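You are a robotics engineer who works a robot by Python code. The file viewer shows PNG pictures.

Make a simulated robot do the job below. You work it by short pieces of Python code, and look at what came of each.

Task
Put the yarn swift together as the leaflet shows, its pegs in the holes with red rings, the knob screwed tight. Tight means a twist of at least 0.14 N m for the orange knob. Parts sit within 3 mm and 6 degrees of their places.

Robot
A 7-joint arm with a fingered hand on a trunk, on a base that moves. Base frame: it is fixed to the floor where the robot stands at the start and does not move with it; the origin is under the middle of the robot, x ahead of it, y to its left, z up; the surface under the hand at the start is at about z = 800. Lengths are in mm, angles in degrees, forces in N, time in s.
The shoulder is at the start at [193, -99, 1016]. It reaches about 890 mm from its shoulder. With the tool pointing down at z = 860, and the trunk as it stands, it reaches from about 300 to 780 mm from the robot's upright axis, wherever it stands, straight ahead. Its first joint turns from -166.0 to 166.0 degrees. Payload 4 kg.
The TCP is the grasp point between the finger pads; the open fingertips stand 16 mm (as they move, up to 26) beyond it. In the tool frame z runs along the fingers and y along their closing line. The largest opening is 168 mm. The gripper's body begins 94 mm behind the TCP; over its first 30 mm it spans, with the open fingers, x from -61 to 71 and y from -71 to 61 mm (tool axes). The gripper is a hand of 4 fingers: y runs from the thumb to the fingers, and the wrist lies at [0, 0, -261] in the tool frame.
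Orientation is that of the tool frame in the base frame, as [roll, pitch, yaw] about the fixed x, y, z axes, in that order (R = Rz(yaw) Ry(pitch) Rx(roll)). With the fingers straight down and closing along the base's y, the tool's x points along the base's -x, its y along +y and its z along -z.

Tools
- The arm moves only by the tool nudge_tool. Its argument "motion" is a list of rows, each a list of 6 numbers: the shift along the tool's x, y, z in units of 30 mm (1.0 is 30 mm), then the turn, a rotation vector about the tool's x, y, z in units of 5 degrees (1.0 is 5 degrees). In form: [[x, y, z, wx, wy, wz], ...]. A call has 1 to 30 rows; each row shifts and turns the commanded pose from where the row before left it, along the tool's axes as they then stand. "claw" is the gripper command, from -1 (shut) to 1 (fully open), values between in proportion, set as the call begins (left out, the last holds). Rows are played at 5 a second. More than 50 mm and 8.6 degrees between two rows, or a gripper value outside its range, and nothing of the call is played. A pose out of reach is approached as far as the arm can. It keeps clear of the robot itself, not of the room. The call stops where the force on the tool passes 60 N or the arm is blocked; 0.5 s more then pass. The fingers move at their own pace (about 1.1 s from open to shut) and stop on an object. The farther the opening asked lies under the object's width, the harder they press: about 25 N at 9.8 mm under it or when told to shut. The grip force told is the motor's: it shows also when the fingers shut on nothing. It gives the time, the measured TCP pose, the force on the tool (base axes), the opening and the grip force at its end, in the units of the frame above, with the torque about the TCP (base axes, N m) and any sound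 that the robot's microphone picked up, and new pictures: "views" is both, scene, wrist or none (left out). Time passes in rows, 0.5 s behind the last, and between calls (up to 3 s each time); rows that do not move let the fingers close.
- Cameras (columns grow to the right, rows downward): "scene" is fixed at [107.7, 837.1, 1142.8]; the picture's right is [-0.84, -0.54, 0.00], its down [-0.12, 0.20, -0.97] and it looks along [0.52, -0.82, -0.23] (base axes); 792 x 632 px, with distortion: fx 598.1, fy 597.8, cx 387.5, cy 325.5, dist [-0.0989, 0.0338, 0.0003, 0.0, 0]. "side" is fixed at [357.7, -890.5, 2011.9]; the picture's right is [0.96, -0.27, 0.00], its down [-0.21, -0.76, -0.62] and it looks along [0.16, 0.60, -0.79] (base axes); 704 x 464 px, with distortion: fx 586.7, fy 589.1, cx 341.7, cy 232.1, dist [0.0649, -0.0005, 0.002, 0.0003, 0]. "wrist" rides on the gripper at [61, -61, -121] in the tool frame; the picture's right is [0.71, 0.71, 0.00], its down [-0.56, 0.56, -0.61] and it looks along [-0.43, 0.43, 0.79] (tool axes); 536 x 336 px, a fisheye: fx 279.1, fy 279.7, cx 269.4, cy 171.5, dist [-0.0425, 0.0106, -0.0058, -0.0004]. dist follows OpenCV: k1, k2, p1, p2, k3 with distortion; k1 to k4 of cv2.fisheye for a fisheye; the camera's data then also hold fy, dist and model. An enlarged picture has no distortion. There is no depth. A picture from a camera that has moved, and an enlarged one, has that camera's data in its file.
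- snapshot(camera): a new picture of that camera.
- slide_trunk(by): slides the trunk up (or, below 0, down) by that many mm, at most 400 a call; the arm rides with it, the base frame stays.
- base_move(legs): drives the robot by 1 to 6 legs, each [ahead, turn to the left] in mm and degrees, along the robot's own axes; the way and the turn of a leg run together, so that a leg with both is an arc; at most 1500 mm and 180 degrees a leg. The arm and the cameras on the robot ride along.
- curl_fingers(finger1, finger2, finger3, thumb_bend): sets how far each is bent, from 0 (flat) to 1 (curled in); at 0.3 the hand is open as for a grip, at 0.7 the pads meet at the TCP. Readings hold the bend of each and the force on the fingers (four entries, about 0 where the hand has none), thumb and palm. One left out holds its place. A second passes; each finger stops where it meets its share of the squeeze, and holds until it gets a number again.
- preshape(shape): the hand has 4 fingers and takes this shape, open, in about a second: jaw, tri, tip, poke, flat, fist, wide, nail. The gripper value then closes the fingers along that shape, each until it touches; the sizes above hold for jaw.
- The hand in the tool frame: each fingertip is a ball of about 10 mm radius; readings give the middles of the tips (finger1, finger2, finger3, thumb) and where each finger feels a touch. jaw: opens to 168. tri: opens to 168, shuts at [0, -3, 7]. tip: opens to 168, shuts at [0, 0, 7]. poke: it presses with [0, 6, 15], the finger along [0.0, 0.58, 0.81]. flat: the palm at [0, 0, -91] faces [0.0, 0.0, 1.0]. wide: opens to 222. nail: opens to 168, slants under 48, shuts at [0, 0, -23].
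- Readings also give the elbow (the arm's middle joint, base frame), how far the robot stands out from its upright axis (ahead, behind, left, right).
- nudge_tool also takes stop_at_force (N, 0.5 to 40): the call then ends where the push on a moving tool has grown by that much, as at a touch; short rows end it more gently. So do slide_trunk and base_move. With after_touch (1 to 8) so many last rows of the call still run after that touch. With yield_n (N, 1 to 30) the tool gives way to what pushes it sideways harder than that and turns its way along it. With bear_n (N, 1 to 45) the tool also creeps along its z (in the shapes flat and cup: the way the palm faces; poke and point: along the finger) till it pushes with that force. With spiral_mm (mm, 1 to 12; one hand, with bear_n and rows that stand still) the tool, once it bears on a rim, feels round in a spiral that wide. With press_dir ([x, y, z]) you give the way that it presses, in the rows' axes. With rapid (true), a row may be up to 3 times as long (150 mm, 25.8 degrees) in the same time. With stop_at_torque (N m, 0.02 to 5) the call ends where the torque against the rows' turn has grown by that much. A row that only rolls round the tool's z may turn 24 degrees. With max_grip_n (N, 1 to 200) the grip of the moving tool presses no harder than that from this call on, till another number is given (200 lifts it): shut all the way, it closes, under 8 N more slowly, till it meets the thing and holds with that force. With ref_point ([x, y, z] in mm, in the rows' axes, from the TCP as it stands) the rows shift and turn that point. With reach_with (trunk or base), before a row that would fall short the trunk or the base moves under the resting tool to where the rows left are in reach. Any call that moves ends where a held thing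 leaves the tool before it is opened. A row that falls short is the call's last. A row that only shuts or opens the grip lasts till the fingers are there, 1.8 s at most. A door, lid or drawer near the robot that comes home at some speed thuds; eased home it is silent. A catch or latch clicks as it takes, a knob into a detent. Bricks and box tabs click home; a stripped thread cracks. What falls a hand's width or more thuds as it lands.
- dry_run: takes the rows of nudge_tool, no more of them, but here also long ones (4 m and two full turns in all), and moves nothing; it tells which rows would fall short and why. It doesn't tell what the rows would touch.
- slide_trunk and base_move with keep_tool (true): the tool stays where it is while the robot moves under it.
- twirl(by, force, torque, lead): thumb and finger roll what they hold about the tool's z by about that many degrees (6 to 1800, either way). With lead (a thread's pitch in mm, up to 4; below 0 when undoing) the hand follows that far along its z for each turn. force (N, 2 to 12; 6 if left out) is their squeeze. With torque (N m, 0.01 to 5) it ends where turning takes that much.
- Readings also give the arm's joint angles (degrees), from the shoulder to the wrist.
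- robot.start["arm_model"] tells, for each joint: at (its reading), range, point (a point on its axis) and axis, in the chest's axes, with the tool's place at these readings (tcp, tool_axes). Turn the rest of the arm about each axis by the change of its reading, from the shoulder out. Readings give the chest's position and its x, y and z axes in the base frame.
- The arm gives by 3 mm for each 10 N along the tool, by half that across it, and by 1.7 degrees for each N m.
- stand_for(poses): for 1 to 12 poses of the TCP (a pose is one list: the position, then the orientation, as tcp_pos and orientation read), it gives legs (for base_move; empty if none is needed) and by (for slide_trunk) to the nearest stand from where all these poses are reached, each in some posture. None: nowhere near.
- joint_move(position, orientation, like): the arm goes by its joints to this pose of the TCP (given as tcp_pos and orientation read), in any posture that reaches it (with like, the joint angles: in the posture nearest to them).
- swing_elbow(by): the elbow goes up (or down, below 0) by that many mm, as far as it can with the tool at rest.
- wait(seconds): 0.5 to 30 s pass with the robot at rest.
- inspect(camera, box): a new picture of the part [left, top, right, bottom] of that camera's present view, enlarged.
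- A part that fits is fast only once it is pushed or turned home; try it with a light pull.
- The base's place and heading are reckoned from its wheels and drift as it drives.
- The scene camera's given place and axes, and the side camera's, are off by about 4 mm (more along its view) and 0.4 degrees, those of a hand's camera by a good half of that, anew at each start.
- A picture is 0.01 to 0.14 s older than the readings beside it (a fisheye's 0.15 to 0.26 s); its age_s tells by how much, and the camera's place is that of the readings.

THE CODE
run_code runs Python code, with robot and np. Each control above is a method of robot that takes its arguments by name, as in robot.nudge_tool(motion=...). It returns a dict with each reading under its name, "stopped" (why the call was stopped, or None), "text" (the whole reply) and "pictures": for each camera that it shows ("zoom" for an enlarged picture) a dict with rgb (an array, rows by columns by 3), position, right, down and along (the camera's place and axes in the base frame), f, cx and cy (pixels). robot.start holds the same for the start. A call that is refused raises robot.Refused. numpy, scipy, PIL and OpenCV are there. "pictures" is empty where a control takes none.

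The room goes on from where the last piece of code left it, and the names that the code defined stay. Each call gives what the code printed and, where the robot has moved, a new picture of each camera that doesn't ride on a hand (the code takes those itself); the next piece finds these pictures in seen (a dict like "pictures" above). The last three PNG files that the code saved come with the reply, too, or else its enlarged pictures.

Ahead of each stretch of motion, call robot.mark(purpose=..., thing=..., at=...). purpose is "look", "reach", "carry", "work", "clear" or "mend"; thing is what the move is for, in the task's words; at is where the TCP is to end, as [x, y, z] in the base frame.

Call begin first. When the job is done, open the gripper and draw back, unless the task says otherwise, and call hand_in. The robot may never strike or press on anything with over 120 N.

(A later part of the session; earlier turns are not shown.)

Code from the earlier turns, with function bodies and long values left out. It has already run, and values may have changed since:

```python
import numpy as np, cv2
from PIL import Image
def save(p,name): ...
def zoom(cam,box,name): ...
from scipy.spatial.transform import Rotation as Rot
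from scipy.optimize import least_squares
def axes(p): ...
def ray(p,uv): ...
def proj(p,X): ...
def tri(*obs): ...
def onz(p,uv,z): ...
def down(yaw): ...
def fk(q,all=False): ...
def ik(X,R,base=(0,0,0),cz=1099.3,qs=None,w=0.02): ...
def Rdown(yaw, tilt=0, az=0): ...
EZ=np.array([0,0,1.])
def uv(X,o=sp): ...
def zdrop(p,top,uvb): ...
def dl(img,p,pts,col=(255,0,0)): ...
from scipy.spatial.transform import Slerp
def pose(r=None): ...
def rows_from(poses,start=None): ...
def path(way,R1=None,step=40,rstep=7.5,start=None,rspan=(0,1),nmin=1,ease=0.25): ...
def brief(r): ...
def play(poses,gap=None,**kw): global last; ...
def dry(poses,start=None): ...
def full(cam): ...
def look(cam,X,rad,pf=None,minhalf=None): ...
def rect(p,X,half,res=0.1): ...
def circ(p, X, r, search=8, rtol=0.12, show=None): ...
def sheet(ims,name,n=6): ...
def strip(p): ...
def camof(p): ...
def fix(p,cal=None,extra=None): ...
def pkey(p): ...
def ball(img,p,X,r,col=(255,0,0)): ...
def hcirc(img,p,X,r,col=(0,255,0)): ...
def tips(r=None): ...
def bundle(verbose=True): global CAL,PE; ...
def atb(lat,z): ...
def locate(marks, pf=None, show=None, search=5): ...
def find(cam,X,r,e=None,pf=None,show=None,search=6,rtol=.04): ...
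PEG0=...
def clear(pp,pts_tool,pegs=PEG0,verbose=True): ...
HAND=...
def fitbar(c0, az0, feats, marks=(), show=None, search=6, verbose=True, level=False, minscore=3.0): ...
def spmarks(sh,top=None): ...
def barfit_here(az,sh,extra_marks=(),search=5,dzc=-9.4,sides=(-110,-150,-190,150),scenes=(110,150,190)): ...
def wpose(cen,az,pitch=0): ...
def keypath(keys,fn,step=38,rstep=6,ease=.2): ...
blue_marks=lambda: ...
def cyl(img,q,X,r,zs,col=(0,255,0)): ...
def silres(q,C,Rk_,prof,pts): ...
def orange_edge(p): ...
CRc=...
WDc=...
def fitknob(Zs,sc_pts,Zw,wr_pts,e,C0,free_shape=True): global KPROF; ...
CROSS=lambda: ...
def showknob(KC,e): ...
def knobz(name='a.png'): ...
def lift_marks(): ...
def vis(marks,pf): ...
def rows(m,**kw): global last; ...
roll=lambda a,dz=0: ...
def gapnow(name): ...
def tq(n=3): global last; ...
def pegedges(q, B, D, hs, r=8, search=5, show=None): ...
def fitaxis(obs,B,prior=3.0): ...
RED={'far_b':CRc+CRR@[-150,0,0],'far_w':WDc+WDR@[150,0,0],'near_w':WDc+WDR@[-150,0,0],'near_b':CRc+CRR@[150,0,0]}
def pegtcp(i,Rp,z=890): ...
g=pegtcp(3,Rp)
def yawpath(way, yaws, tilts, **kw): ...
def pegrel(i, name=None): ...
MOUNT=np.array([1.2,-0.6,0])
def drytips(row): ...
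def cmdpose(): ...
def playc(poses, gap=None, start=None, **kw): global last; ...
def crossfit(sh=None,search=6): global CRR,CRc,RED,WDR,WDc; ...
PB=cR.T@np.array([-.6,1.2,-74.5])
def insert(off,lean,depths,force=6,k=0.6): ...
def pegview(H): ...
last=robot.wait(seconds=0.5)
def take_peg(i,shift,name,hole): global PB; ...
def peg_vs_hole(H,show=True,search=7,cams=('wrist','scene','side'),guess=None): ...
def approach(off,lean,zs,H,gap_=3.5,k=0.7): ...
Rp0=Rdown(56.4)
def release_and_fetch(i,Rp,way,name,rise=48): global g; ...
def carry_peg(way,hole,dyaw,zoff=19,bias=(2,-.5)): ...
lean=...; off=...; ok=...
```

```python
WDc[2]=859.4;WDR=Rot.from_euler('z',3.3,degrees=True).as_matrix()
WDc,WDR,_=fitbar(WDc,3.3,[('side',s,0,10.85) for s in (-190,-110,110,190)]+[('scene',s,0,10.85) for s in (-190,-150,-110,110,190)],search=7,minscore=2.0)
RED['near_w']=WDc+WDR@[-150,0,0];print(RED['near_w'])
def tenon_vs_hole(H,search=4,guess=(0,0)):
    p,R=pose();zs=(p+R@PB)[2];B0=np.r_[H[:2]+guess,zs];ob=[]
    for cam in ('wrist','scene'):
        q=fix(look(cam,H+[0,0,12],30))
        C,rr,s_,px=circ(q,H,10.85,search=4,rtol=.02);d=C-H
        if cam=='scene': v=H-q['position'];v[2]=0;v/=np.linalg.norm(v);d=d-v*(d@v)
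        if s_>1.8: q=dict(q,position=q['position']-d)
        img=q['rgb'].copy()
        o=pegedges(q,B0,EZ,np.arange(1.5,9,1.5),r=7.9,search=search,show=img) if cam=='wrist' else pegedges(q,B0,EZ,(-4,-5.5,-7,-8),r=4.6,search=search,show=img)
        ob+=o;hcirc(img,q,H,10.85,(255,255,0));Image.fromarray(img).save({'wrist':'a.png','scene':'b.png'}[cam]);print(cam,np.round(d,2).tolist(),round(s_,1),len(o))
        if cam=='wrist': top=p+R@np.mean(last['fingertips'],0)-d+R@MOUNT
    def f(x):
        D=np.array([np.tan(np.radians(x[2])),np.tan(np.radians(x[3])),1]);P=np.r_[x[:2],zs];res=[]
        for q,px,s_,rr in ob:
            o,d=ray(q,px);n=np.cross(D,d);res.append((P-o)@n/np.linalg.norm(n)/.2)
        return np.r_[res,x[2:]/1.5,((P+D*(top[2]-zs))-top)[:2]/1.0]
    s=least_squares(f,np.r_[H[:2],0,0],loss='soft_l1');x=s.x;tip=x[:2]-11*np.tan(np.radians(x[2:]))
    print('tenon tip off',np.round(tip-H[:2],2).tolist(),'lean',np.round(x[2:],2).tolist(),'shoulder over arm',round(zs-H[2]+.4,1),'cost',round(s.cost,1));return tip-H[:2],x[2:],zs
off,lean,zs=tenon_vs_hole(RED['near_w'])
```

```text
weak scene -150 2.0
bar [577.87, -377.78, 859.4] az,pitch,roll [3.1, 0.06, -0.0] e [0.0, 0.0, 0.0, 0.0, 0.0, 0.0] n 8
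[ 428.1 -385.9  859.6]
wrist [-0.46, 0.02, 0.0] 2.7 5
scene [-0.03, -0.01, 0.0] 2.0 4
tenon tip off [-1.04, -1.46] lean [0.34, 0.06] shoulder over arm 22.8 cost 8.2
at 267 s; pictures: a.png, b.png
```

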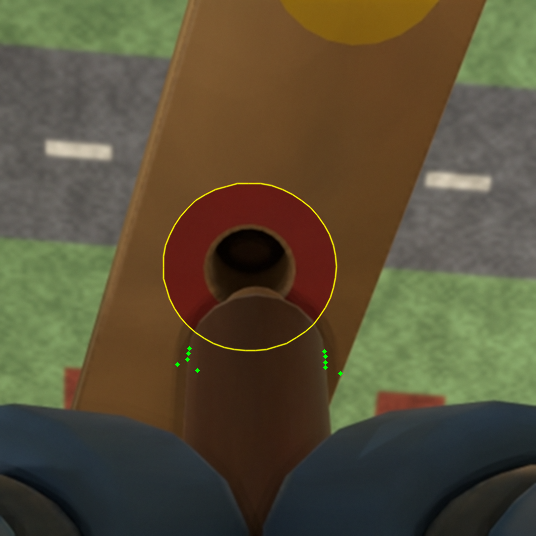

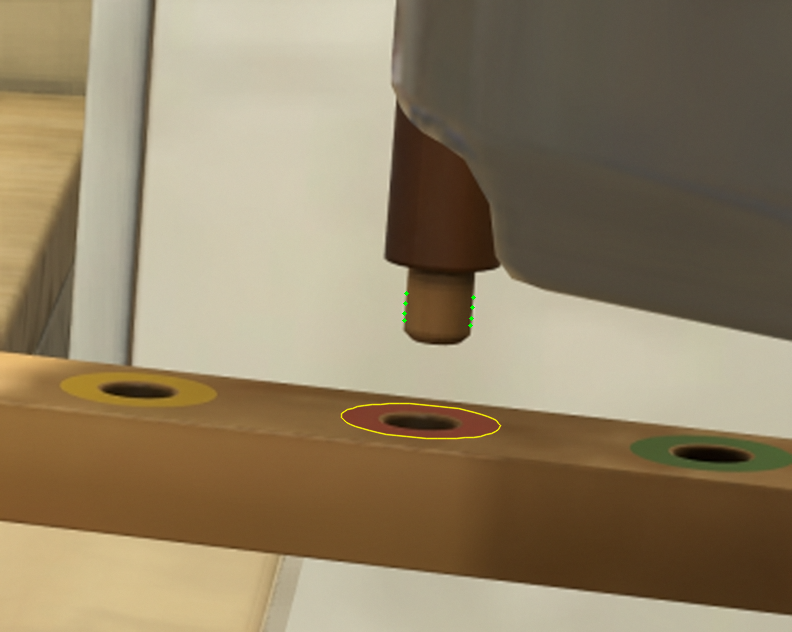

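```python
H=RED['near_w']
approach(off,lean*0,zs,H,gap_=4)
off,lean,zs=tenon_vs_hole(H,search=3)
if np.linalg.norm(off)<2:
    D=zs-859+0.8
    insert(off*0.85,lean*0,[0.7,2.2]+list(np.linspace(4,D,7)),force=4);pegview(H)
```

```text
lag [ 0.1 -0.7  0.6]
{'stopped': None, 'clock': 267.9, 'tcp_pos': [427.2, -385.9, 946.9], 'orientation': [179.9, 0.1, -23.5], 'ft_force': [0.3, 1.6, -0.2], 'torque': [0.01, 0.0, -0.01], 'finger_gap': 13.5, 'grasp_force': 12.6, 'finger forces': [10.5, 10.8, 9.8, 0.0, 10.0, 0.0], 'fingertips': [[15.5, -0.4, 5.6], [0.1, 15.1, 6.0], [-14.5, 0.6, 6.2], [-0.1, -15.9, 5.7]], 'joint angles': [33.6, 46.5, 18.1, 105.7, 0.3, 56.2, 45.4]}
  >> ['touch: [[8.5, 0.5, 5.5], [0.4, 7.2, 6.1], [-6.3, 0.2, 6.0], [0.0, -8.2, 6.2]]', "joints allow a turn about the tool's z of: [130.0, -230.0]"]
wrist [0.92, 0.36, 0.0] 2.8 5
scene [-0.03, -0.01, 0.0] 1.9 4
tenon tip off [0.49, 0.53] lean [-0.41, -0.44] shoulder over arm 13.7 cost 0.1
{'stopped': None, 'clock': 270.3, 'tcp_pos': [426.6, -386.7, 933.5], 'orientation': [179.9, 0.1, -23.5], 'ft_force': [-0.7, -0.1, -0.5], 'torque': [0.0, 0.01, 0.0], 'finger_gap': 13.5, 'grasp_force': 12.0, 'finger forces': [10.4, 10.7, 9.9, 0.1, 10.0, 0.1], 'fingertips': [[15.5, -0.4, 5.6], [0.1, 15.1, 6.0], [-14.5, 0.6, 6.2], [-0.1, -15.9, 5.7]], 'joint angles': [33.6, 46.6, 19.7, 106.5, 0.3, 53.8, 45.3]}
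  >> ['touch: [[7.8, -0.1, 6.0], [-0.1, 7.9, 6.6], [-6.7, 0.8, 6.3], [-0.2, -8.3, 5.9]]', "joints allow a turn about the tool's z of: [130.0, -230.0]"]
shoulder over arm by readings 0.5
at 270 s; pictures: scene, side, a.png, b.png
```

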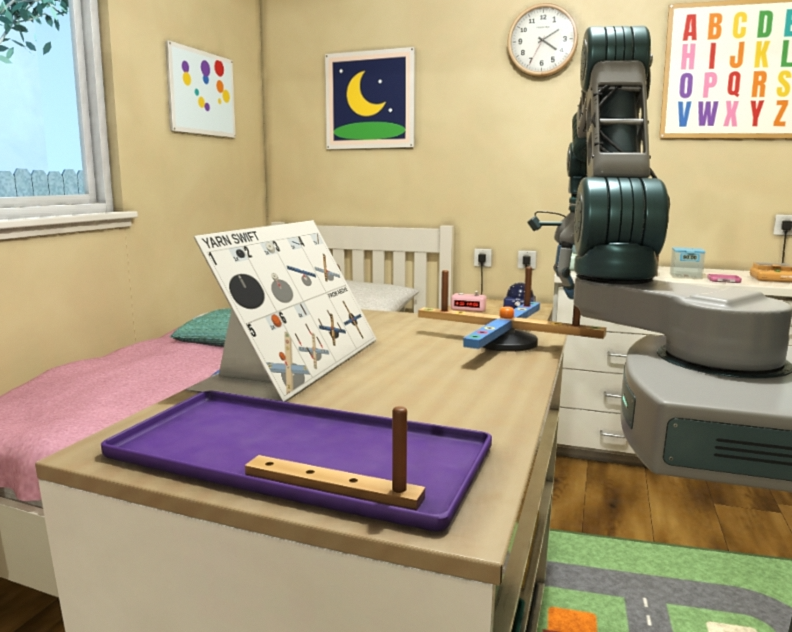

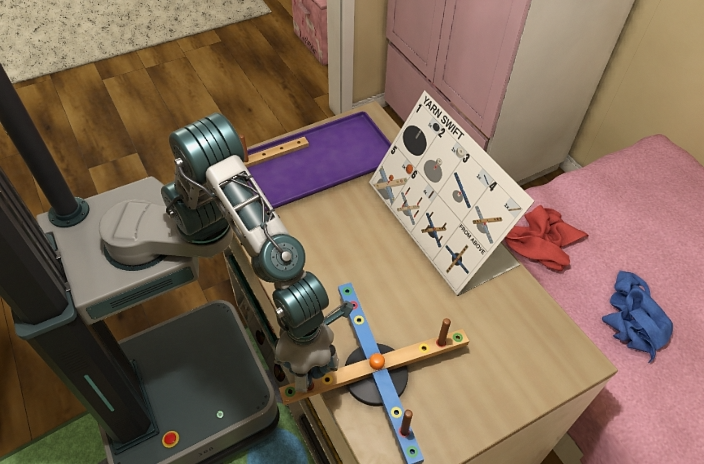

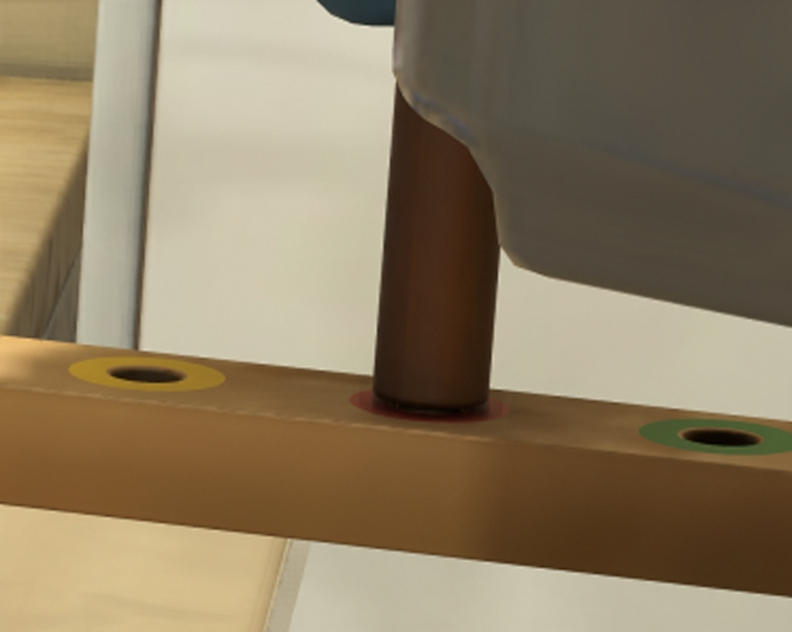

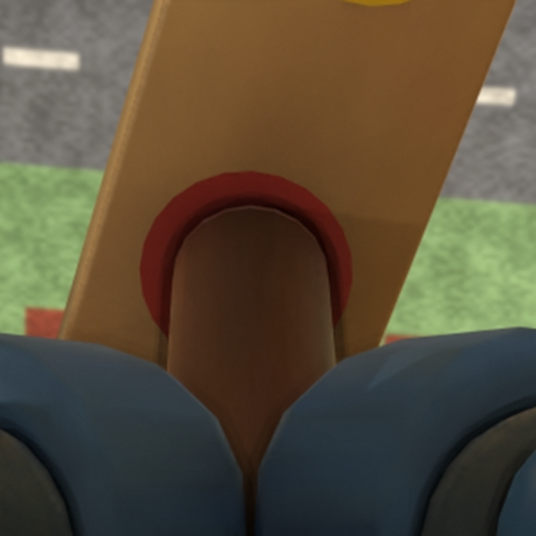

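```python
cp,cR=cmdpose();playc([(cp-[0,0,2.2],cR)],start=(cp,cR))
ok=release_and_fetch(0,Rp0,[(445,-325,990,.07),(505,-20,985,.5),(445,255,968,.9)],('third peg','fourth peg'),rise=50)
if ok: d=pegrel(0,'a.png');p,R=pose();shift=g+np.r_[d,0]-R@MOUNT-p;print('needed shift',shift,'cmd-read',cmdpose()[0]-p)
```

```text
{'stopped': None, 'clock': 270.9, 'tcp_pos': [425.6, -387.8, 932.0], 'orientation': [179.9, 0.1, -23.5], 'ft_force': [-0.2, 0.5, 0.5], 'torque': [0.0, -0.04, -0.02], 'finger_gap': 13.5, 'grasp_force': 11.6, 'finger forces': [10.7, 10.8, 9.9, 0.0, 10.1, 0.0], 'fingertips': [[15.5, -0.4, 5.6], [0.1, 15.1, 6.0], [-14.5, 0.6, 6.2], [-0.1, -15.9, 5.7]], 'joint angles': [33.6, 46.7, 19.8, 106.8, 0.3, 53.5, 45.2]}
  >> ['touch: [[7.6, -0.1, 6.1], [0.2, 6.7, 5.9], [-7.0, 0.1, 5.8], [-0.8, -8.2, 6.1]]', "joints allow a turn about the tool's z of: [130.0, -230.0]"]
{'stopped': None, 'clock': 273.7, 'tcp_pos': [426.4, -386.8, 982.7], 'orientation': [179.9, 0.0, -23.5], 'ft_force': [-0.1, -1.1, -0.1], 'torque': [0.01, 0.0, 0.01], 'finger_gap': 37.6, 'grasp_force': 0.0, 'finger forces': [0.0, 0.0, 0.0, 0.0, 0.0, 0.0], 'fingertips': [[28.3, 0.9, 6.6], [-0.6, 27.3, 5.9], [-27.5, 1.1, 5.7], [-0.5, -26.9, 6.0]], 'joint angles': [34.3, 45.6, 15.1, 102.4, 0.4, 62.4, 45.6]}
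  >> ["joints allow a turn about the tool's z of: [130.0, -230.0]"]
19
every row is in reach
{'leaf': 251, 'peg': 32, 'link': 57}
{'stopped': None, 'clock': 278.1, 'tcp_pos': [414.5, 330.5, 941.1], 'orientation': [180.0, 0.1, 56.5], 'ft_force': [1.1, 0.7, 0.0], 'torque': [-0.03, -0.02, 0.05], 'finger_gap': 37.6, 'grasp_force': 0.1, 'finger forces': [0.1, 0.0, 0.0, 0.1, 0.1, 0.0], 'fingertips': [[28.3, 0.9, 6.6], [-0.6, 27.3, 5.9], [-27.5, 1.1, 5.7], [-0.5, -26.9, 6.0]], 'joint angles': [-49.2, 22.6, -3.1, 134.3, 0.0, 49.1, 72.4]}
  >> ['mean force: [0.14, -0.16, 0.3]', "joints allow a turn about the tool's z of: [110.0, -270.0]"]
peg seen at [2.8 1.8]
needed shift [  3.7   3.9 -44.6] cmd-read [1.2 2.3 1.7]
at 278 s; pictures: scene, side, c.png, b.png, a.png
```

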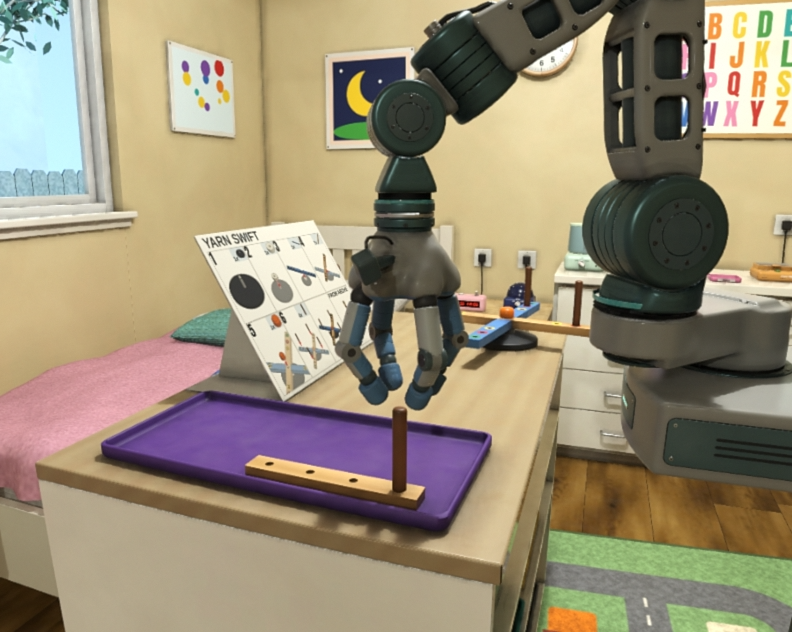

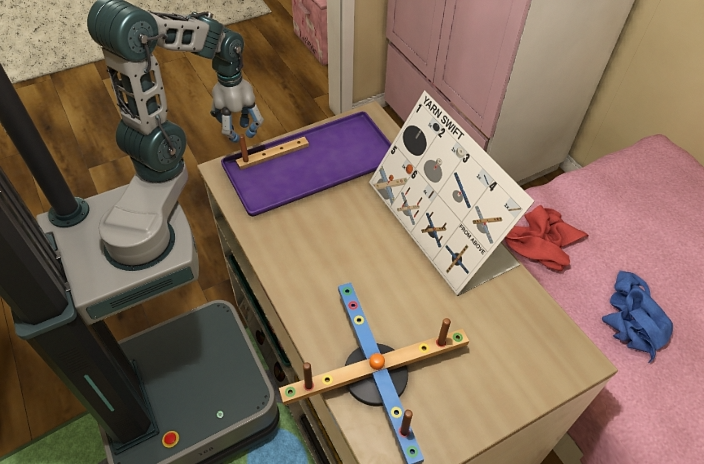

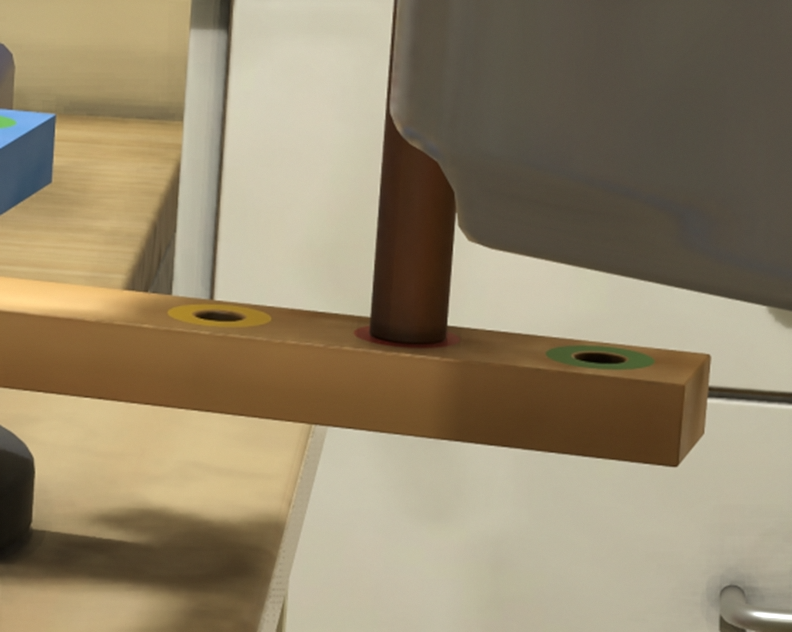

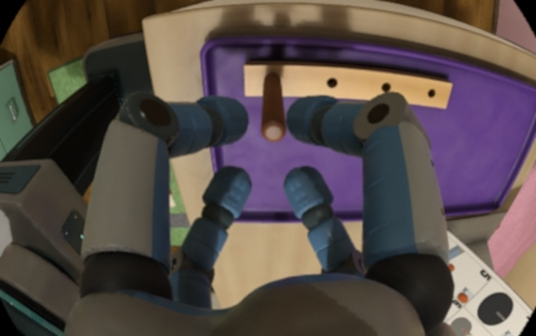

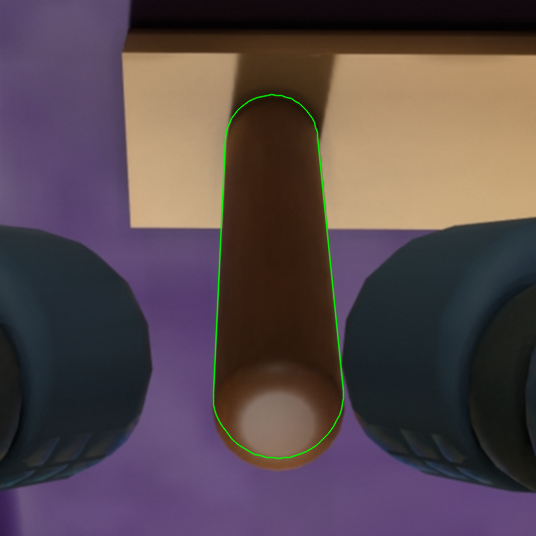

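```python
CRc,CRR,_=fitbar(CRc,93.1,[('side',s,0,10.85) for s in (-190,-110,110,150,190)]+[('scene',s,0,10.85) for s in (110,150,190,-110)],search=7,minscore=2.5)
H=RED['near_b']=CRc+CRR@[150,0,0];print(H)
ok=take_peg(0,np.array([3.1,1.7]),'fourth peg',H)
if ok:
    pp,st,ok=carry_peg([(440,285,936,.06),(525,60,958,.5),(562,-150,962,.92)],H,-76,zoff=18)
    o=clear(pp,HAND,pegs=[])
    if ok and len(pp)<=28 and o['link']>25:
        playc(pp+[pp[-1]]*2,start=st);print('lag',pose()[0]-cmdpose()[0]);off,lean,zs=peg_vs_hole(H,search=5,cams=('wrist','scene'))
```

```text
bar [577.98, -378.14, 859.44] az,pitch,roll [93.23, 0.08, 0.0] e [0.0, 0.0, 0.0, 0.0, 0.0, 0.0] n 9
[ 569.5 -228.4  859.2]
{'stopped': None, 'clock': 279.5, 'tcp_pos': [420.0, 333.2, 895.3], 'orientation': [-179.9, 0.1, 56.4], 'ft_force': [-0.9, 0.6, 0.9], 'torque': [-0.05, 0.02, 0.02], 'finger_gap': 37.6, 'grasp_force': 0.0, 'finger forces': [0.1, 0.0, 0.1, 0.0, 0.0, 0.0], 'fingertips': [[28.3, 0.9, 6.6], [-0.6, 27.3, 5.9], [-27.5, 1.1, 5.7], [-0.5, -26.9, 6.0]], 'joint angles': [-48.7, 22.1, 5.5, 135.9, 0.0, 38.8, 72.5]}
  >> ["joints allow a turn about the tool's z of: [110.0, -270.0]"]
peg seen at [1.5 2.7]
left over [-3.1  2.2  1.2]
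at 279 s; pictures: scene, side, a.png
```

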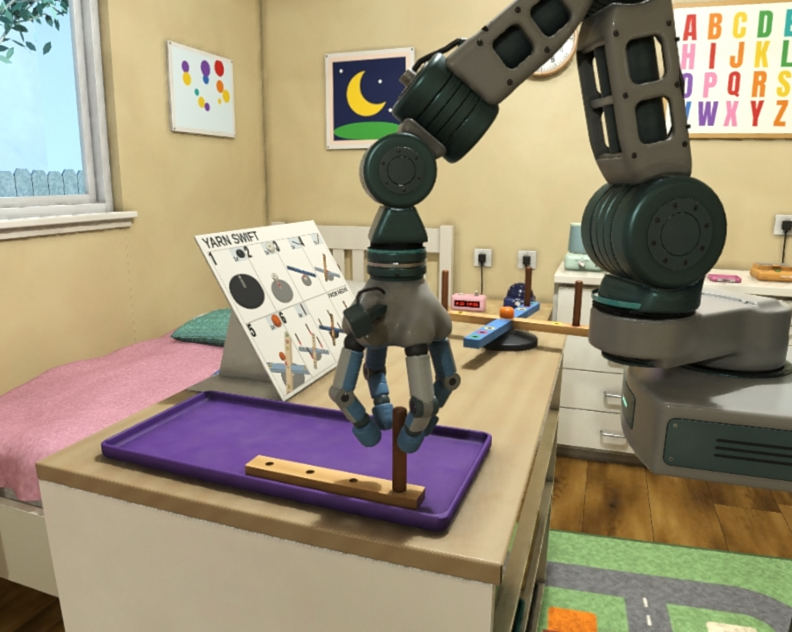

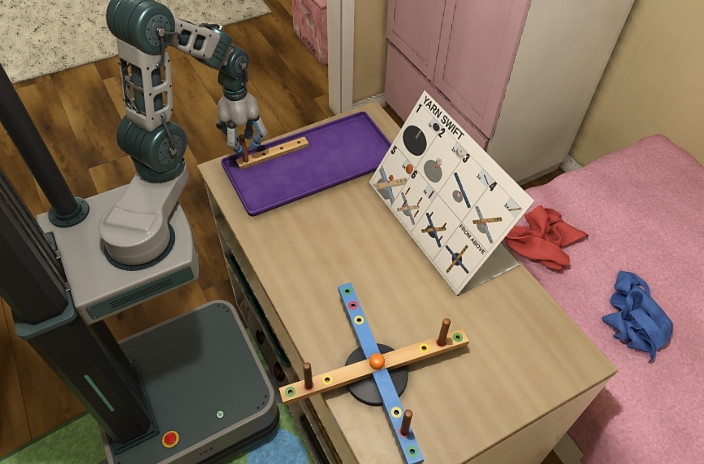

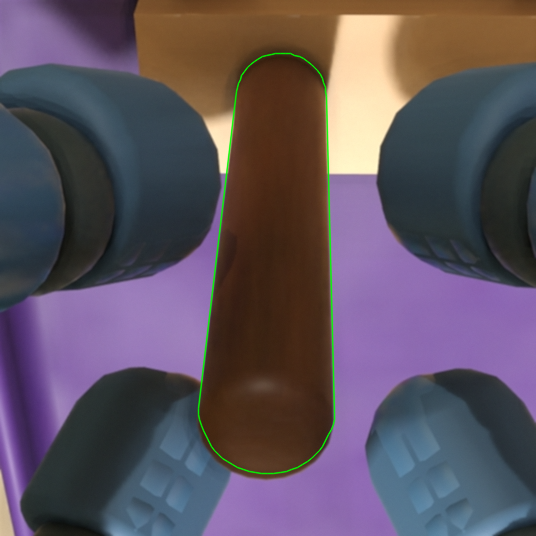

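```python
print(pose(), cmdpose()); print(last['text'])
```

```text
(array([420. , 333.2, 895.3]), array([[ 0.6,  0.8, -0. ],
       [ 0.8, -0.6, -0. ],
       [-0. , -0. , -1. ]])) (array([418.7, 334.6, 895.8]), array([[ 0.6,  0.8,  0. ],
       [ 0.8, -0.6,  0. ],
       [ 0. ,  0. , -1. ]]))
clock: 279.5
tcp_pos: [420.0, 333.2, 895.3]
orientation: [-179.9, 0.1, 56.4]
ft_force: [-0.9, 0.6, 0.9]
torque: [-0.05, 0.02, 0.02]
finger_gap: 37.6
grasp_force: 0.0
shape: jaw
bend: [0.61, 0.62, 0.62, 0.61]
finger forces: [0.1, 0.0, 0.1, 0.0, 0.0, 0.0]
fingertips: [[28.3, 0.9, 6.6], [-0.6, 27.3, 5.9], [-27.5, 1.1, 5.7], [-0.5, -26.9, 6.0]]
joint angles: [-48.7, 22.1, 5.5, 135.9, 0.0, 38.8, 72.5]
elbow: [259.2, 204.4, 1349.5]
joints allow a turn about the tool's z of: [110.0, -270.0]
trunk travel left (down, up): [-580.0, 10.0]
robot x, y, heading: [71.5, 7.5, 12.5]
stands out: [470.0, 264.0, 361.0, 267.0]
chest position: [73.5, 7.9, 1099.3]
chest axes: [[0.9771, 0.213, -0.0001], [-0.213, 0.9771, -0.0003], [0.0, 0.0003, 1.0]]
at 279 s; pictures: scene, side
```

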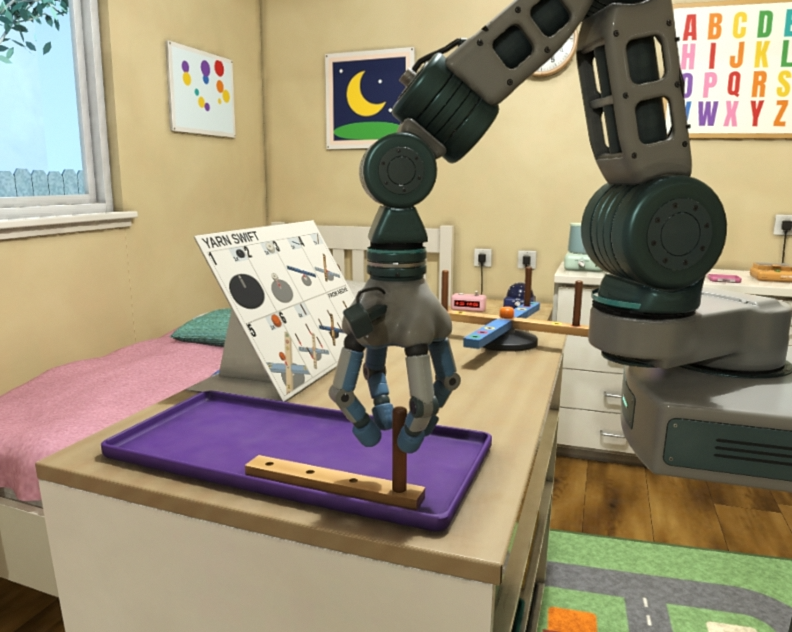

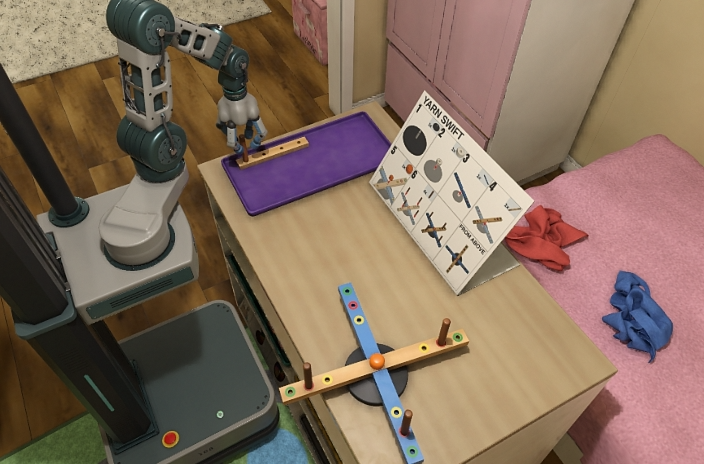

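```python
robot.mark(purpose='reach',thing='fourth peg',at=[417.4,334.5,895.3])
cp,cR=cmdpose(); playc([(cp+[-2.6,1.3,0],cR)]*2,start=(cp,cR))
rows([[0]*6]*3,gap=0,max_grip_n=12)
p,R=pose(); PB=R.T@(np.r_[(p+R@np.mean(last['fingertips'],0))[:2],820.4]-p); print(PB,last['fingertips'],last['finger forces'])
if last['finger_gap']>8:
    robot.mark(purpose='carry',thing='fourth peg',at=[569.5,-228.4,934])
    cp,cR=cmdpose(); r=playc([(cp+[0,0,d],cR) for d in (2,5,9,13,18)],start=(cp,cR),stop_at_force=6)
    print(r['stopped'],r['finger_gap'])
    pp,st,ok=carry_peg([(440,285,936,.06),(525,60,958,.5),(562,-150,962,.92)],H,-76,zoff=18)
    print(ok,clear(pp,HAND,pegs=[]))
    save(look('scene',pose()[0]-[0,0,40],80),'a.png')
```

```text
{'stopped': None, 'clock': 279.9, 'tcp_pos': [416.9, 336.6, 895.1], 'orientation': [180.0, 0.1, 56.5], 'ft_force': [0.8, -0.2, 0.3], 'torque': [-0.02, -0.03, -0.02], 'finger_gap': 37.6, 'grasp_force': 0.1, 'finger forces': [0.0, 0.1, 0.0, 0.1, 0.1, 0.1], 'fingertips': [[28.3, 0.9, 6.6], [-0.6, 27.3, 5.9], [-27.5, 1.1, 5.7], [-0.5, -26.9, 6.0]], 'joint angles': [-49.2, 22.0, 5.4, 136.1, 0.0, 38.7, 73.0]}
  >> ["joints allow a turn about the tool's z of: [110.0, -270.0]"]
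{'stopped': None, 'clock': 282.1, 'tcp_pos': [417.3, 336.3, 895.1], 'orientation': [180.0, 0.1, 56.4], 'ft_force': [-0.6, 0.1, 0.3], 'torque': [-0.03, 0.02, 0.0], 'finger_gap': 14.4, 'grasp_force': 11.8, 'finger forces': [10.9, 9.7, 11.0, 0.0, 8.8, 0.1], 'fingertips': [[13.4, 0.4, 6.1], [-0.4, 15.6, 6.2], [-16.4, -0.6, 6.1], [-0.5, -14.3, 4.1]], 'joint angles': [-49.1, 22.0, 5.4, 136.1, 0.0, 38.8, 73.0]}
  >> ['mean force: [0.06, -0.03, 0.16]', 'touch: [[6.6, 0.0, 6.4], [-0.5, 8.1, 5.6], [-9.1, -0.4, 5.9], [0.1, -7.6, 4.6]]', "joints allow a turn about the tool's z of: [110.0, -270.0]"]
[-0.9  0.3 74.7] [[13.4, 0.4, 6.1], [-0.4, 15.6, 6.2], [-16.4, -0.6, 6.1], [-0.5, -14.3, 4.1]] [10.9, 9.7, 11.0, 0.0, 8.8, 0.1]
{'stopped': None, 'clock': 283.5, 'tcp_pos': [417.3, 336.3, 911.3], 'orientation': [180.0, 0.0, 56.4], 'ft_force': [0.4, 0.1, 0.5], 'torque': [0.04, 0.0, 0.0], 'finger_gap': 14.4, 'grasp_force': 11.5, 'finger forces': [11.0, 9.7, 10.9, 0.0, 9.0, 0.0], 'fingertips': [[13.4, 0.4, 6.1], [-0.4, 15.6, 6.2], [-16.4, -0.6, 6.1], [-0.5, -14.3, 4.1]], 'joint angles': [-49.1, 22.1, 2.2, 135.2, 0.0, 42.7, 72.9]}
  >> ['touch: [[7.3, -0.5, 5.3], [-0.3, 8.3, 6.0], [-8.4, 0.4, 6.3], [0.0, -8.2, 5.4]]', "joints allow a turn about the tool's z of: [110.0, -270.0]"]
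None 14.4
17
every row is in reach
{'leaf': 215, 'peg': 1000, 'link': 76}
True {'leaf': np.float64(214.58823153287128), 'peg': 1000.0, 'link': np.float64(75.58698280756528)}
at 284 s; pictures: scene, side, a.png
```

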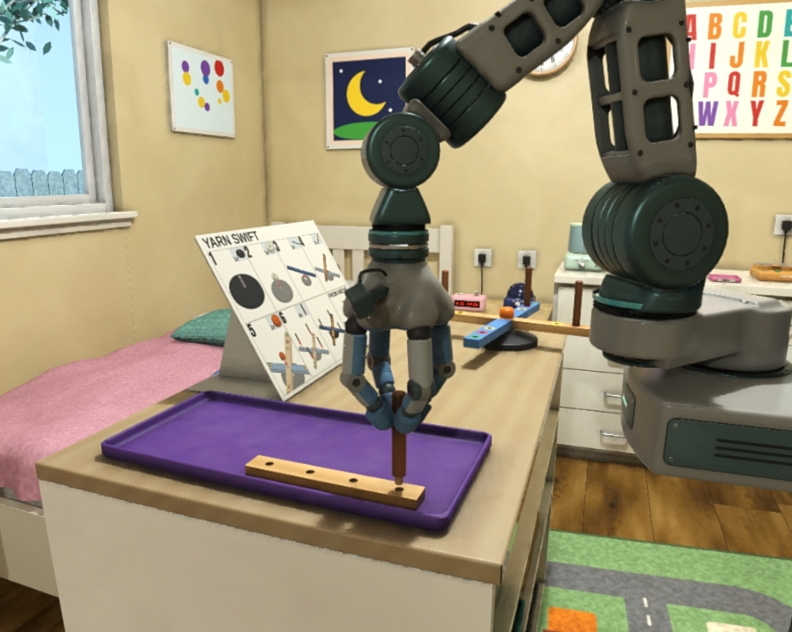

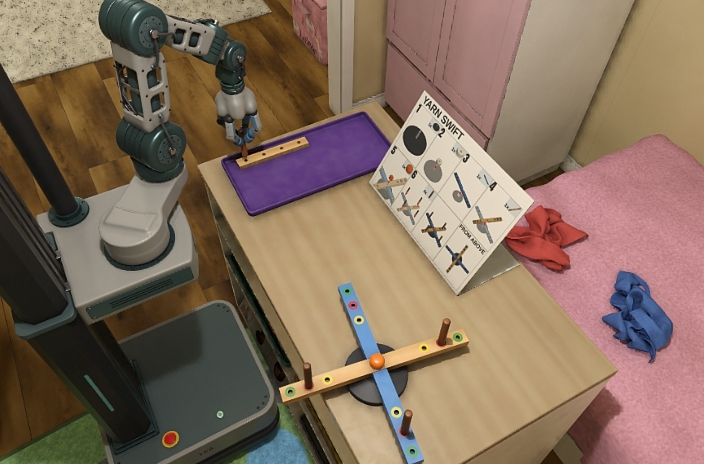

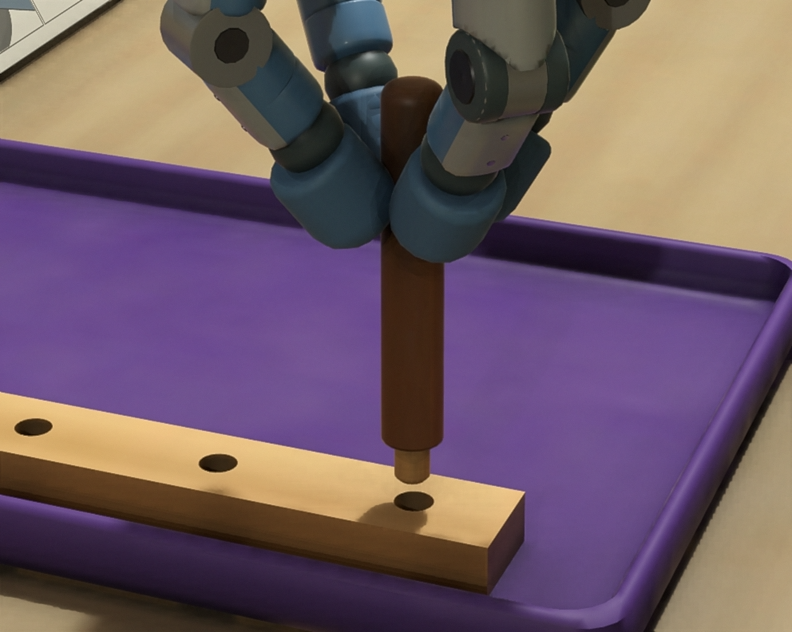

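```python
print(np.array([p for p,_ in pp]).round(1))
playc(pp+[pp[-1]]*2,start=st)
off,lean,zs=peg_vs_hole(H,search=5,cams=('wrist','scene')); print(off,lean,zs)
```

```text
[[ 418.7  330.6  916.5]
 [ 425.9  315.9  924.2]
 [ 437.7  290.4  934.8]
 [ 454.   252.7  941.6]
 [ 471.6  211.9  947.2]
 [ 488.6  170.6  951.5]
 [ 504.4  128.7  954.7]
 [ 518.1   86.1  957. ]
 [ 529.1   42.7  958.5]
 [ 538.6   -1.1  959.8]
 [ 547.   -45.2  960.8]
 [ 554.2  -89.4  961.6]
 [ 560.2 -133.9  962. ]
 [ 564.5 -175.1  960.5]
 [ 566.9 -204.5  956. ]
 [ 568.1 -222.1  952.9]
 [ 568.4 -227.9  951.9]]
{'stopped': None, 'clock': 287.8, 'tcp_pos': [567.0, -227.2, 951.1], 'orientation': [180.0, -0.1, -19.8], 'ft_force': [-0.4, -0.2, 0.0], 'torque': [0.04, 0.02, -0.01], 'finger_gap': 14.1, 'grasp_force': 12.5, 'finger forces': [11.2, 10.1, 11.3, 0.0, 9.4, 0.1], 'fingertips': [[13.4, 0.4, 6.1], [-0.4, 15.6, 6.2], [-15.1, 0.3, 6.0], [-0.5, -14.3, 4.1]], 'joint angles': [12.1, 43.1, 16.4, 107.3, -0.2, 56.2, 67.0]}
  >> ['mean force: [-0.02, -0.12, -0.18]', 'touch: [[7.2, 0.0, 5.6], [-0.1, 8.4, 6.9], [-9.0, -1.0, 5.5], [0.1, -8.4, 4.8]]', "joints allow a turn about the tool's z of: [110.0, -250.0]"]
wrist ring [0.31, 0.35, 0.0] 4.1 edges 5
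scene ring [0.06, 0.03, 0.0] 3.1 edges 12
tenon tip off [-3.19, 0.51] lean [1.4, 0.28] shoulder over arm 17.6 cost 4.2
[-3.2  0.5] [1.4 0.3] 876.3970174486441
at 288 s; pictures: scene, side, a.png, b.png
```

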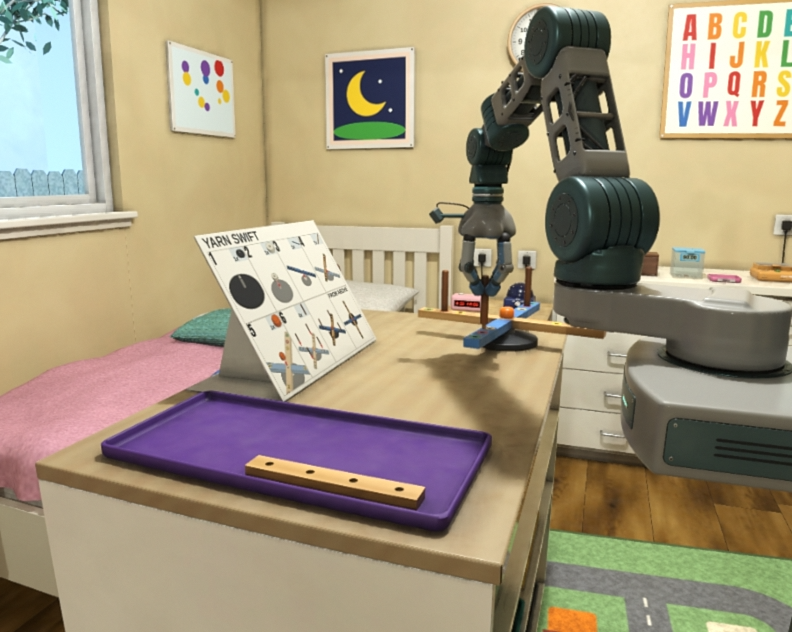

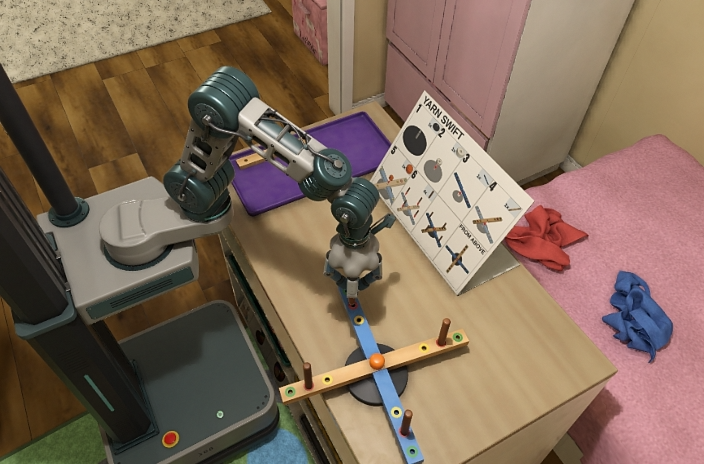

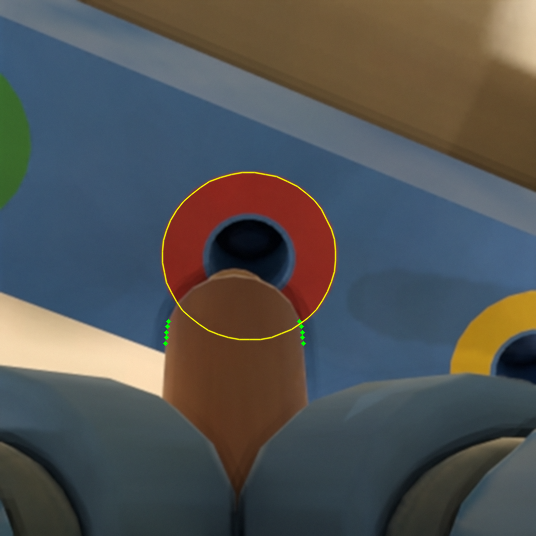

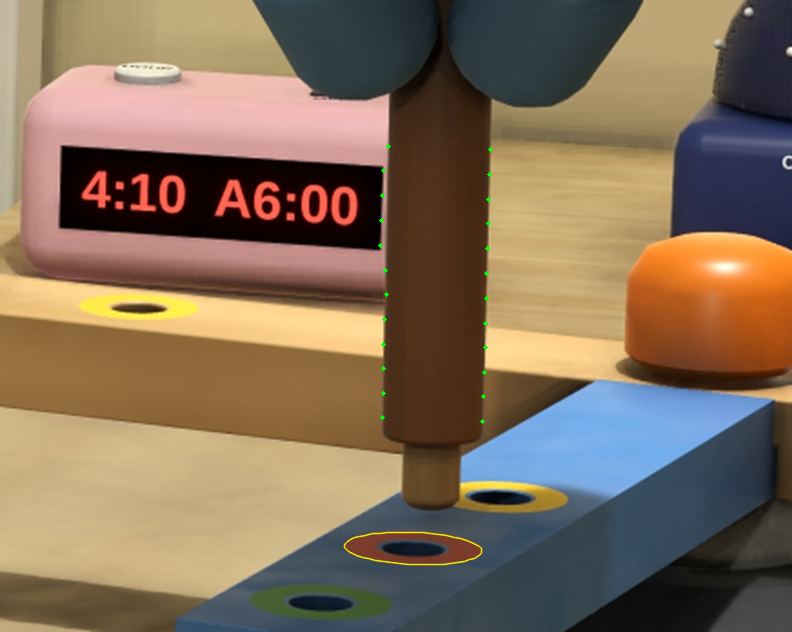

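```python
approach(off,lean*0,zs,H,gap_=4)
off,lean,zs=tenon_vs_hole(H,search=3); print(off,lean,zs)
```

```text
lag [-1.8  0.7 -0.8]
{'stopped': None, 'clock': 288.9, 'tcp_pos': [570.2, -228.2, 947.2], 'orientation': [180.0, -0.1, -19.8], 'ft_force': [-0.7, 0.3, 0.4], 'torque': [0.01, 0.03, 0.0], 'finger_gap': 14.6, 'grasp_force': 12.2, 'finger forces': [11.0, 10.2, 10.7, 0.0, 9.8, 0.0], 'fingertips': [[13.4, 0.4, 6.1], [-0.4, 15.6, 6.2], [-16.8, -0.5, 6.1], [-0.5, -14.3, 4.1]], 'joint angles': [12.1, 42.8, 17.2, 107.0, -0.2, 55.7, 67.3]}
  >> ['touch: [[6.5, 0.4, 6.1], [-0.1, 7.8, 5.9], [-9.3, 0.3, 6.1], [-0.1, -8.1, 4.6]]', "joints allow a turn about the tool's z of: [110.0, -250.0]"]
wrist [-0.03, -1.28, 0.0] 3.9 5
scene [0.05, 0.02, 0.0] 3.1 4
tenon tip off [0.66, 0.49] lean [0.19, 0.61] shoulder over arm 13.7 cost 0.2
[0.7 0.5] [0.2 0.6] 872.4970174486441
at 289 s; pictures: scene, side, a.png, b.png
```

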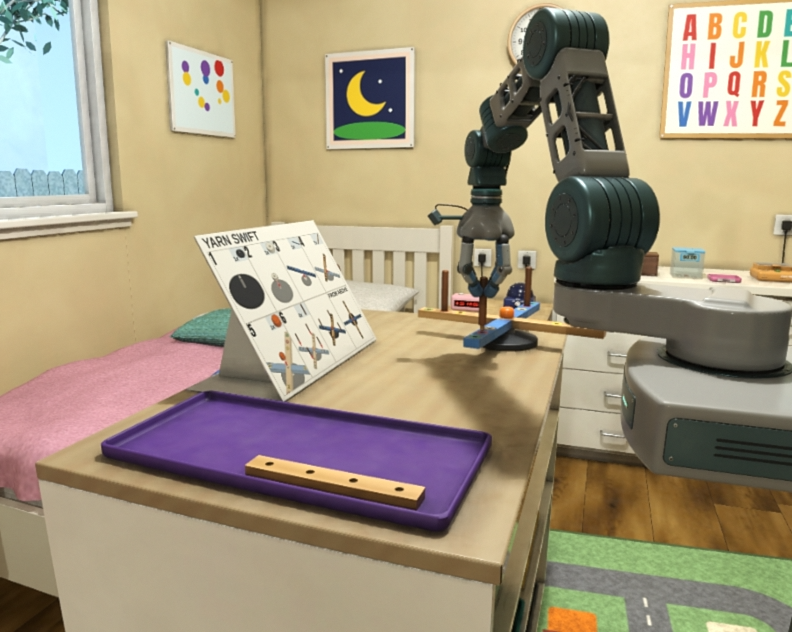

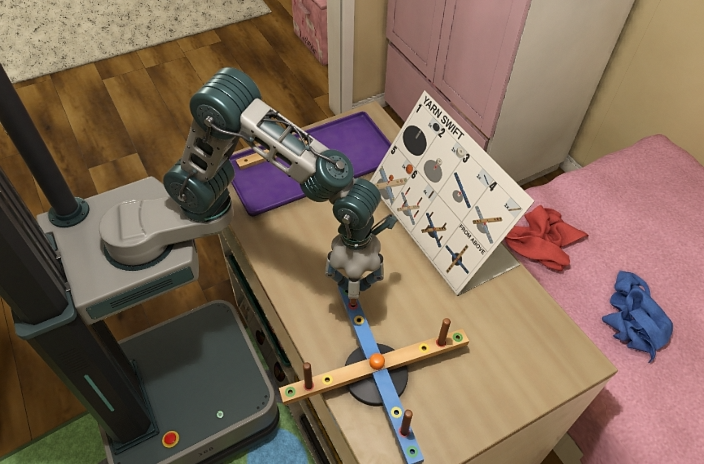

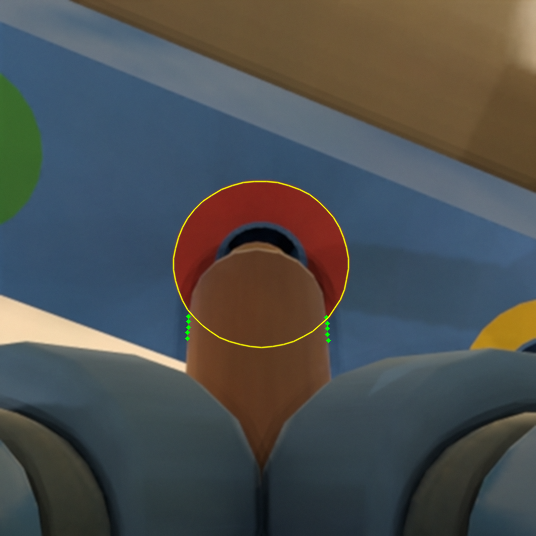

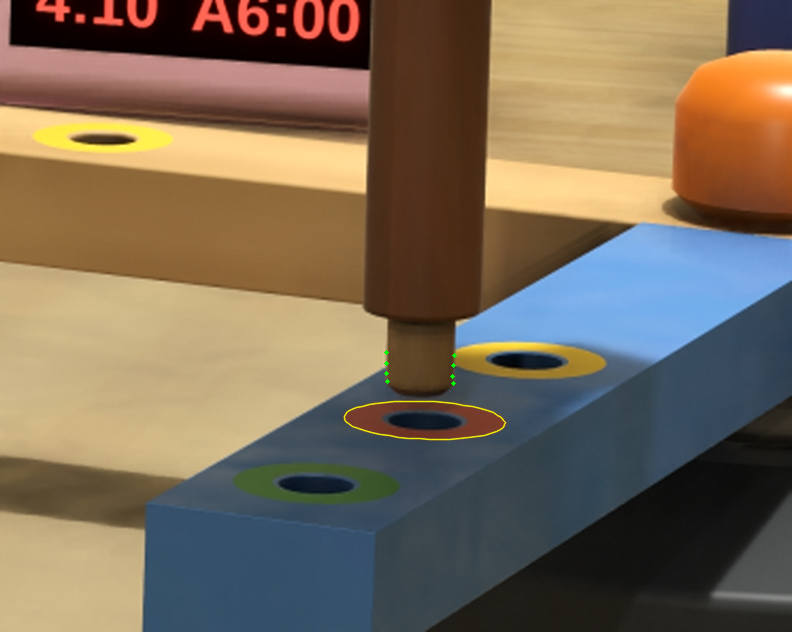

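```python
insert(off*0.85,lean*0,[0.7,2.2]+list(np.linspace(4,zs-859+2.5,7)),force=4); pegview(H)
```

```text
{'stopped': None, 'clock': 291.2, 'tcp_pos': [570.1, -229.5, 933.1], 'orientation': [-179.9, -0.1, -19.8], 'ft_force': [-0.1, 0.2, 0.2], 'torque': [-0.02, 0.02, 0.01], 'finger_gap': 14.0, 'grasp_force': 12.0, 'finger forces': [11.2, 9.8, 11.3, 0.1, 9.3, 0.0], 'fingertips': [[13.4, 0.4, 6.1], [-0.4, 15.6, 6.2], [-14.5, -0.4, 6.4], [0.2, -15.1, 6.3]], 'joint angles': [12.0, 43.0, 18.8, 108.0, -0.2, 53.1, 67.1]}
  >> ['touch: [[7.0, -0.2, 5.6], [-0.3, 7.6, 6.7], [-9.0, -0.6, 6.7], [-0.5, -8.0, 6.5]]', "joints allow a turn about the tool's z of: [110.0, -250.0]"]
shoulder over arm by readings -0.6
at 291 s; pictures: scene, side, a.png, b.png
```

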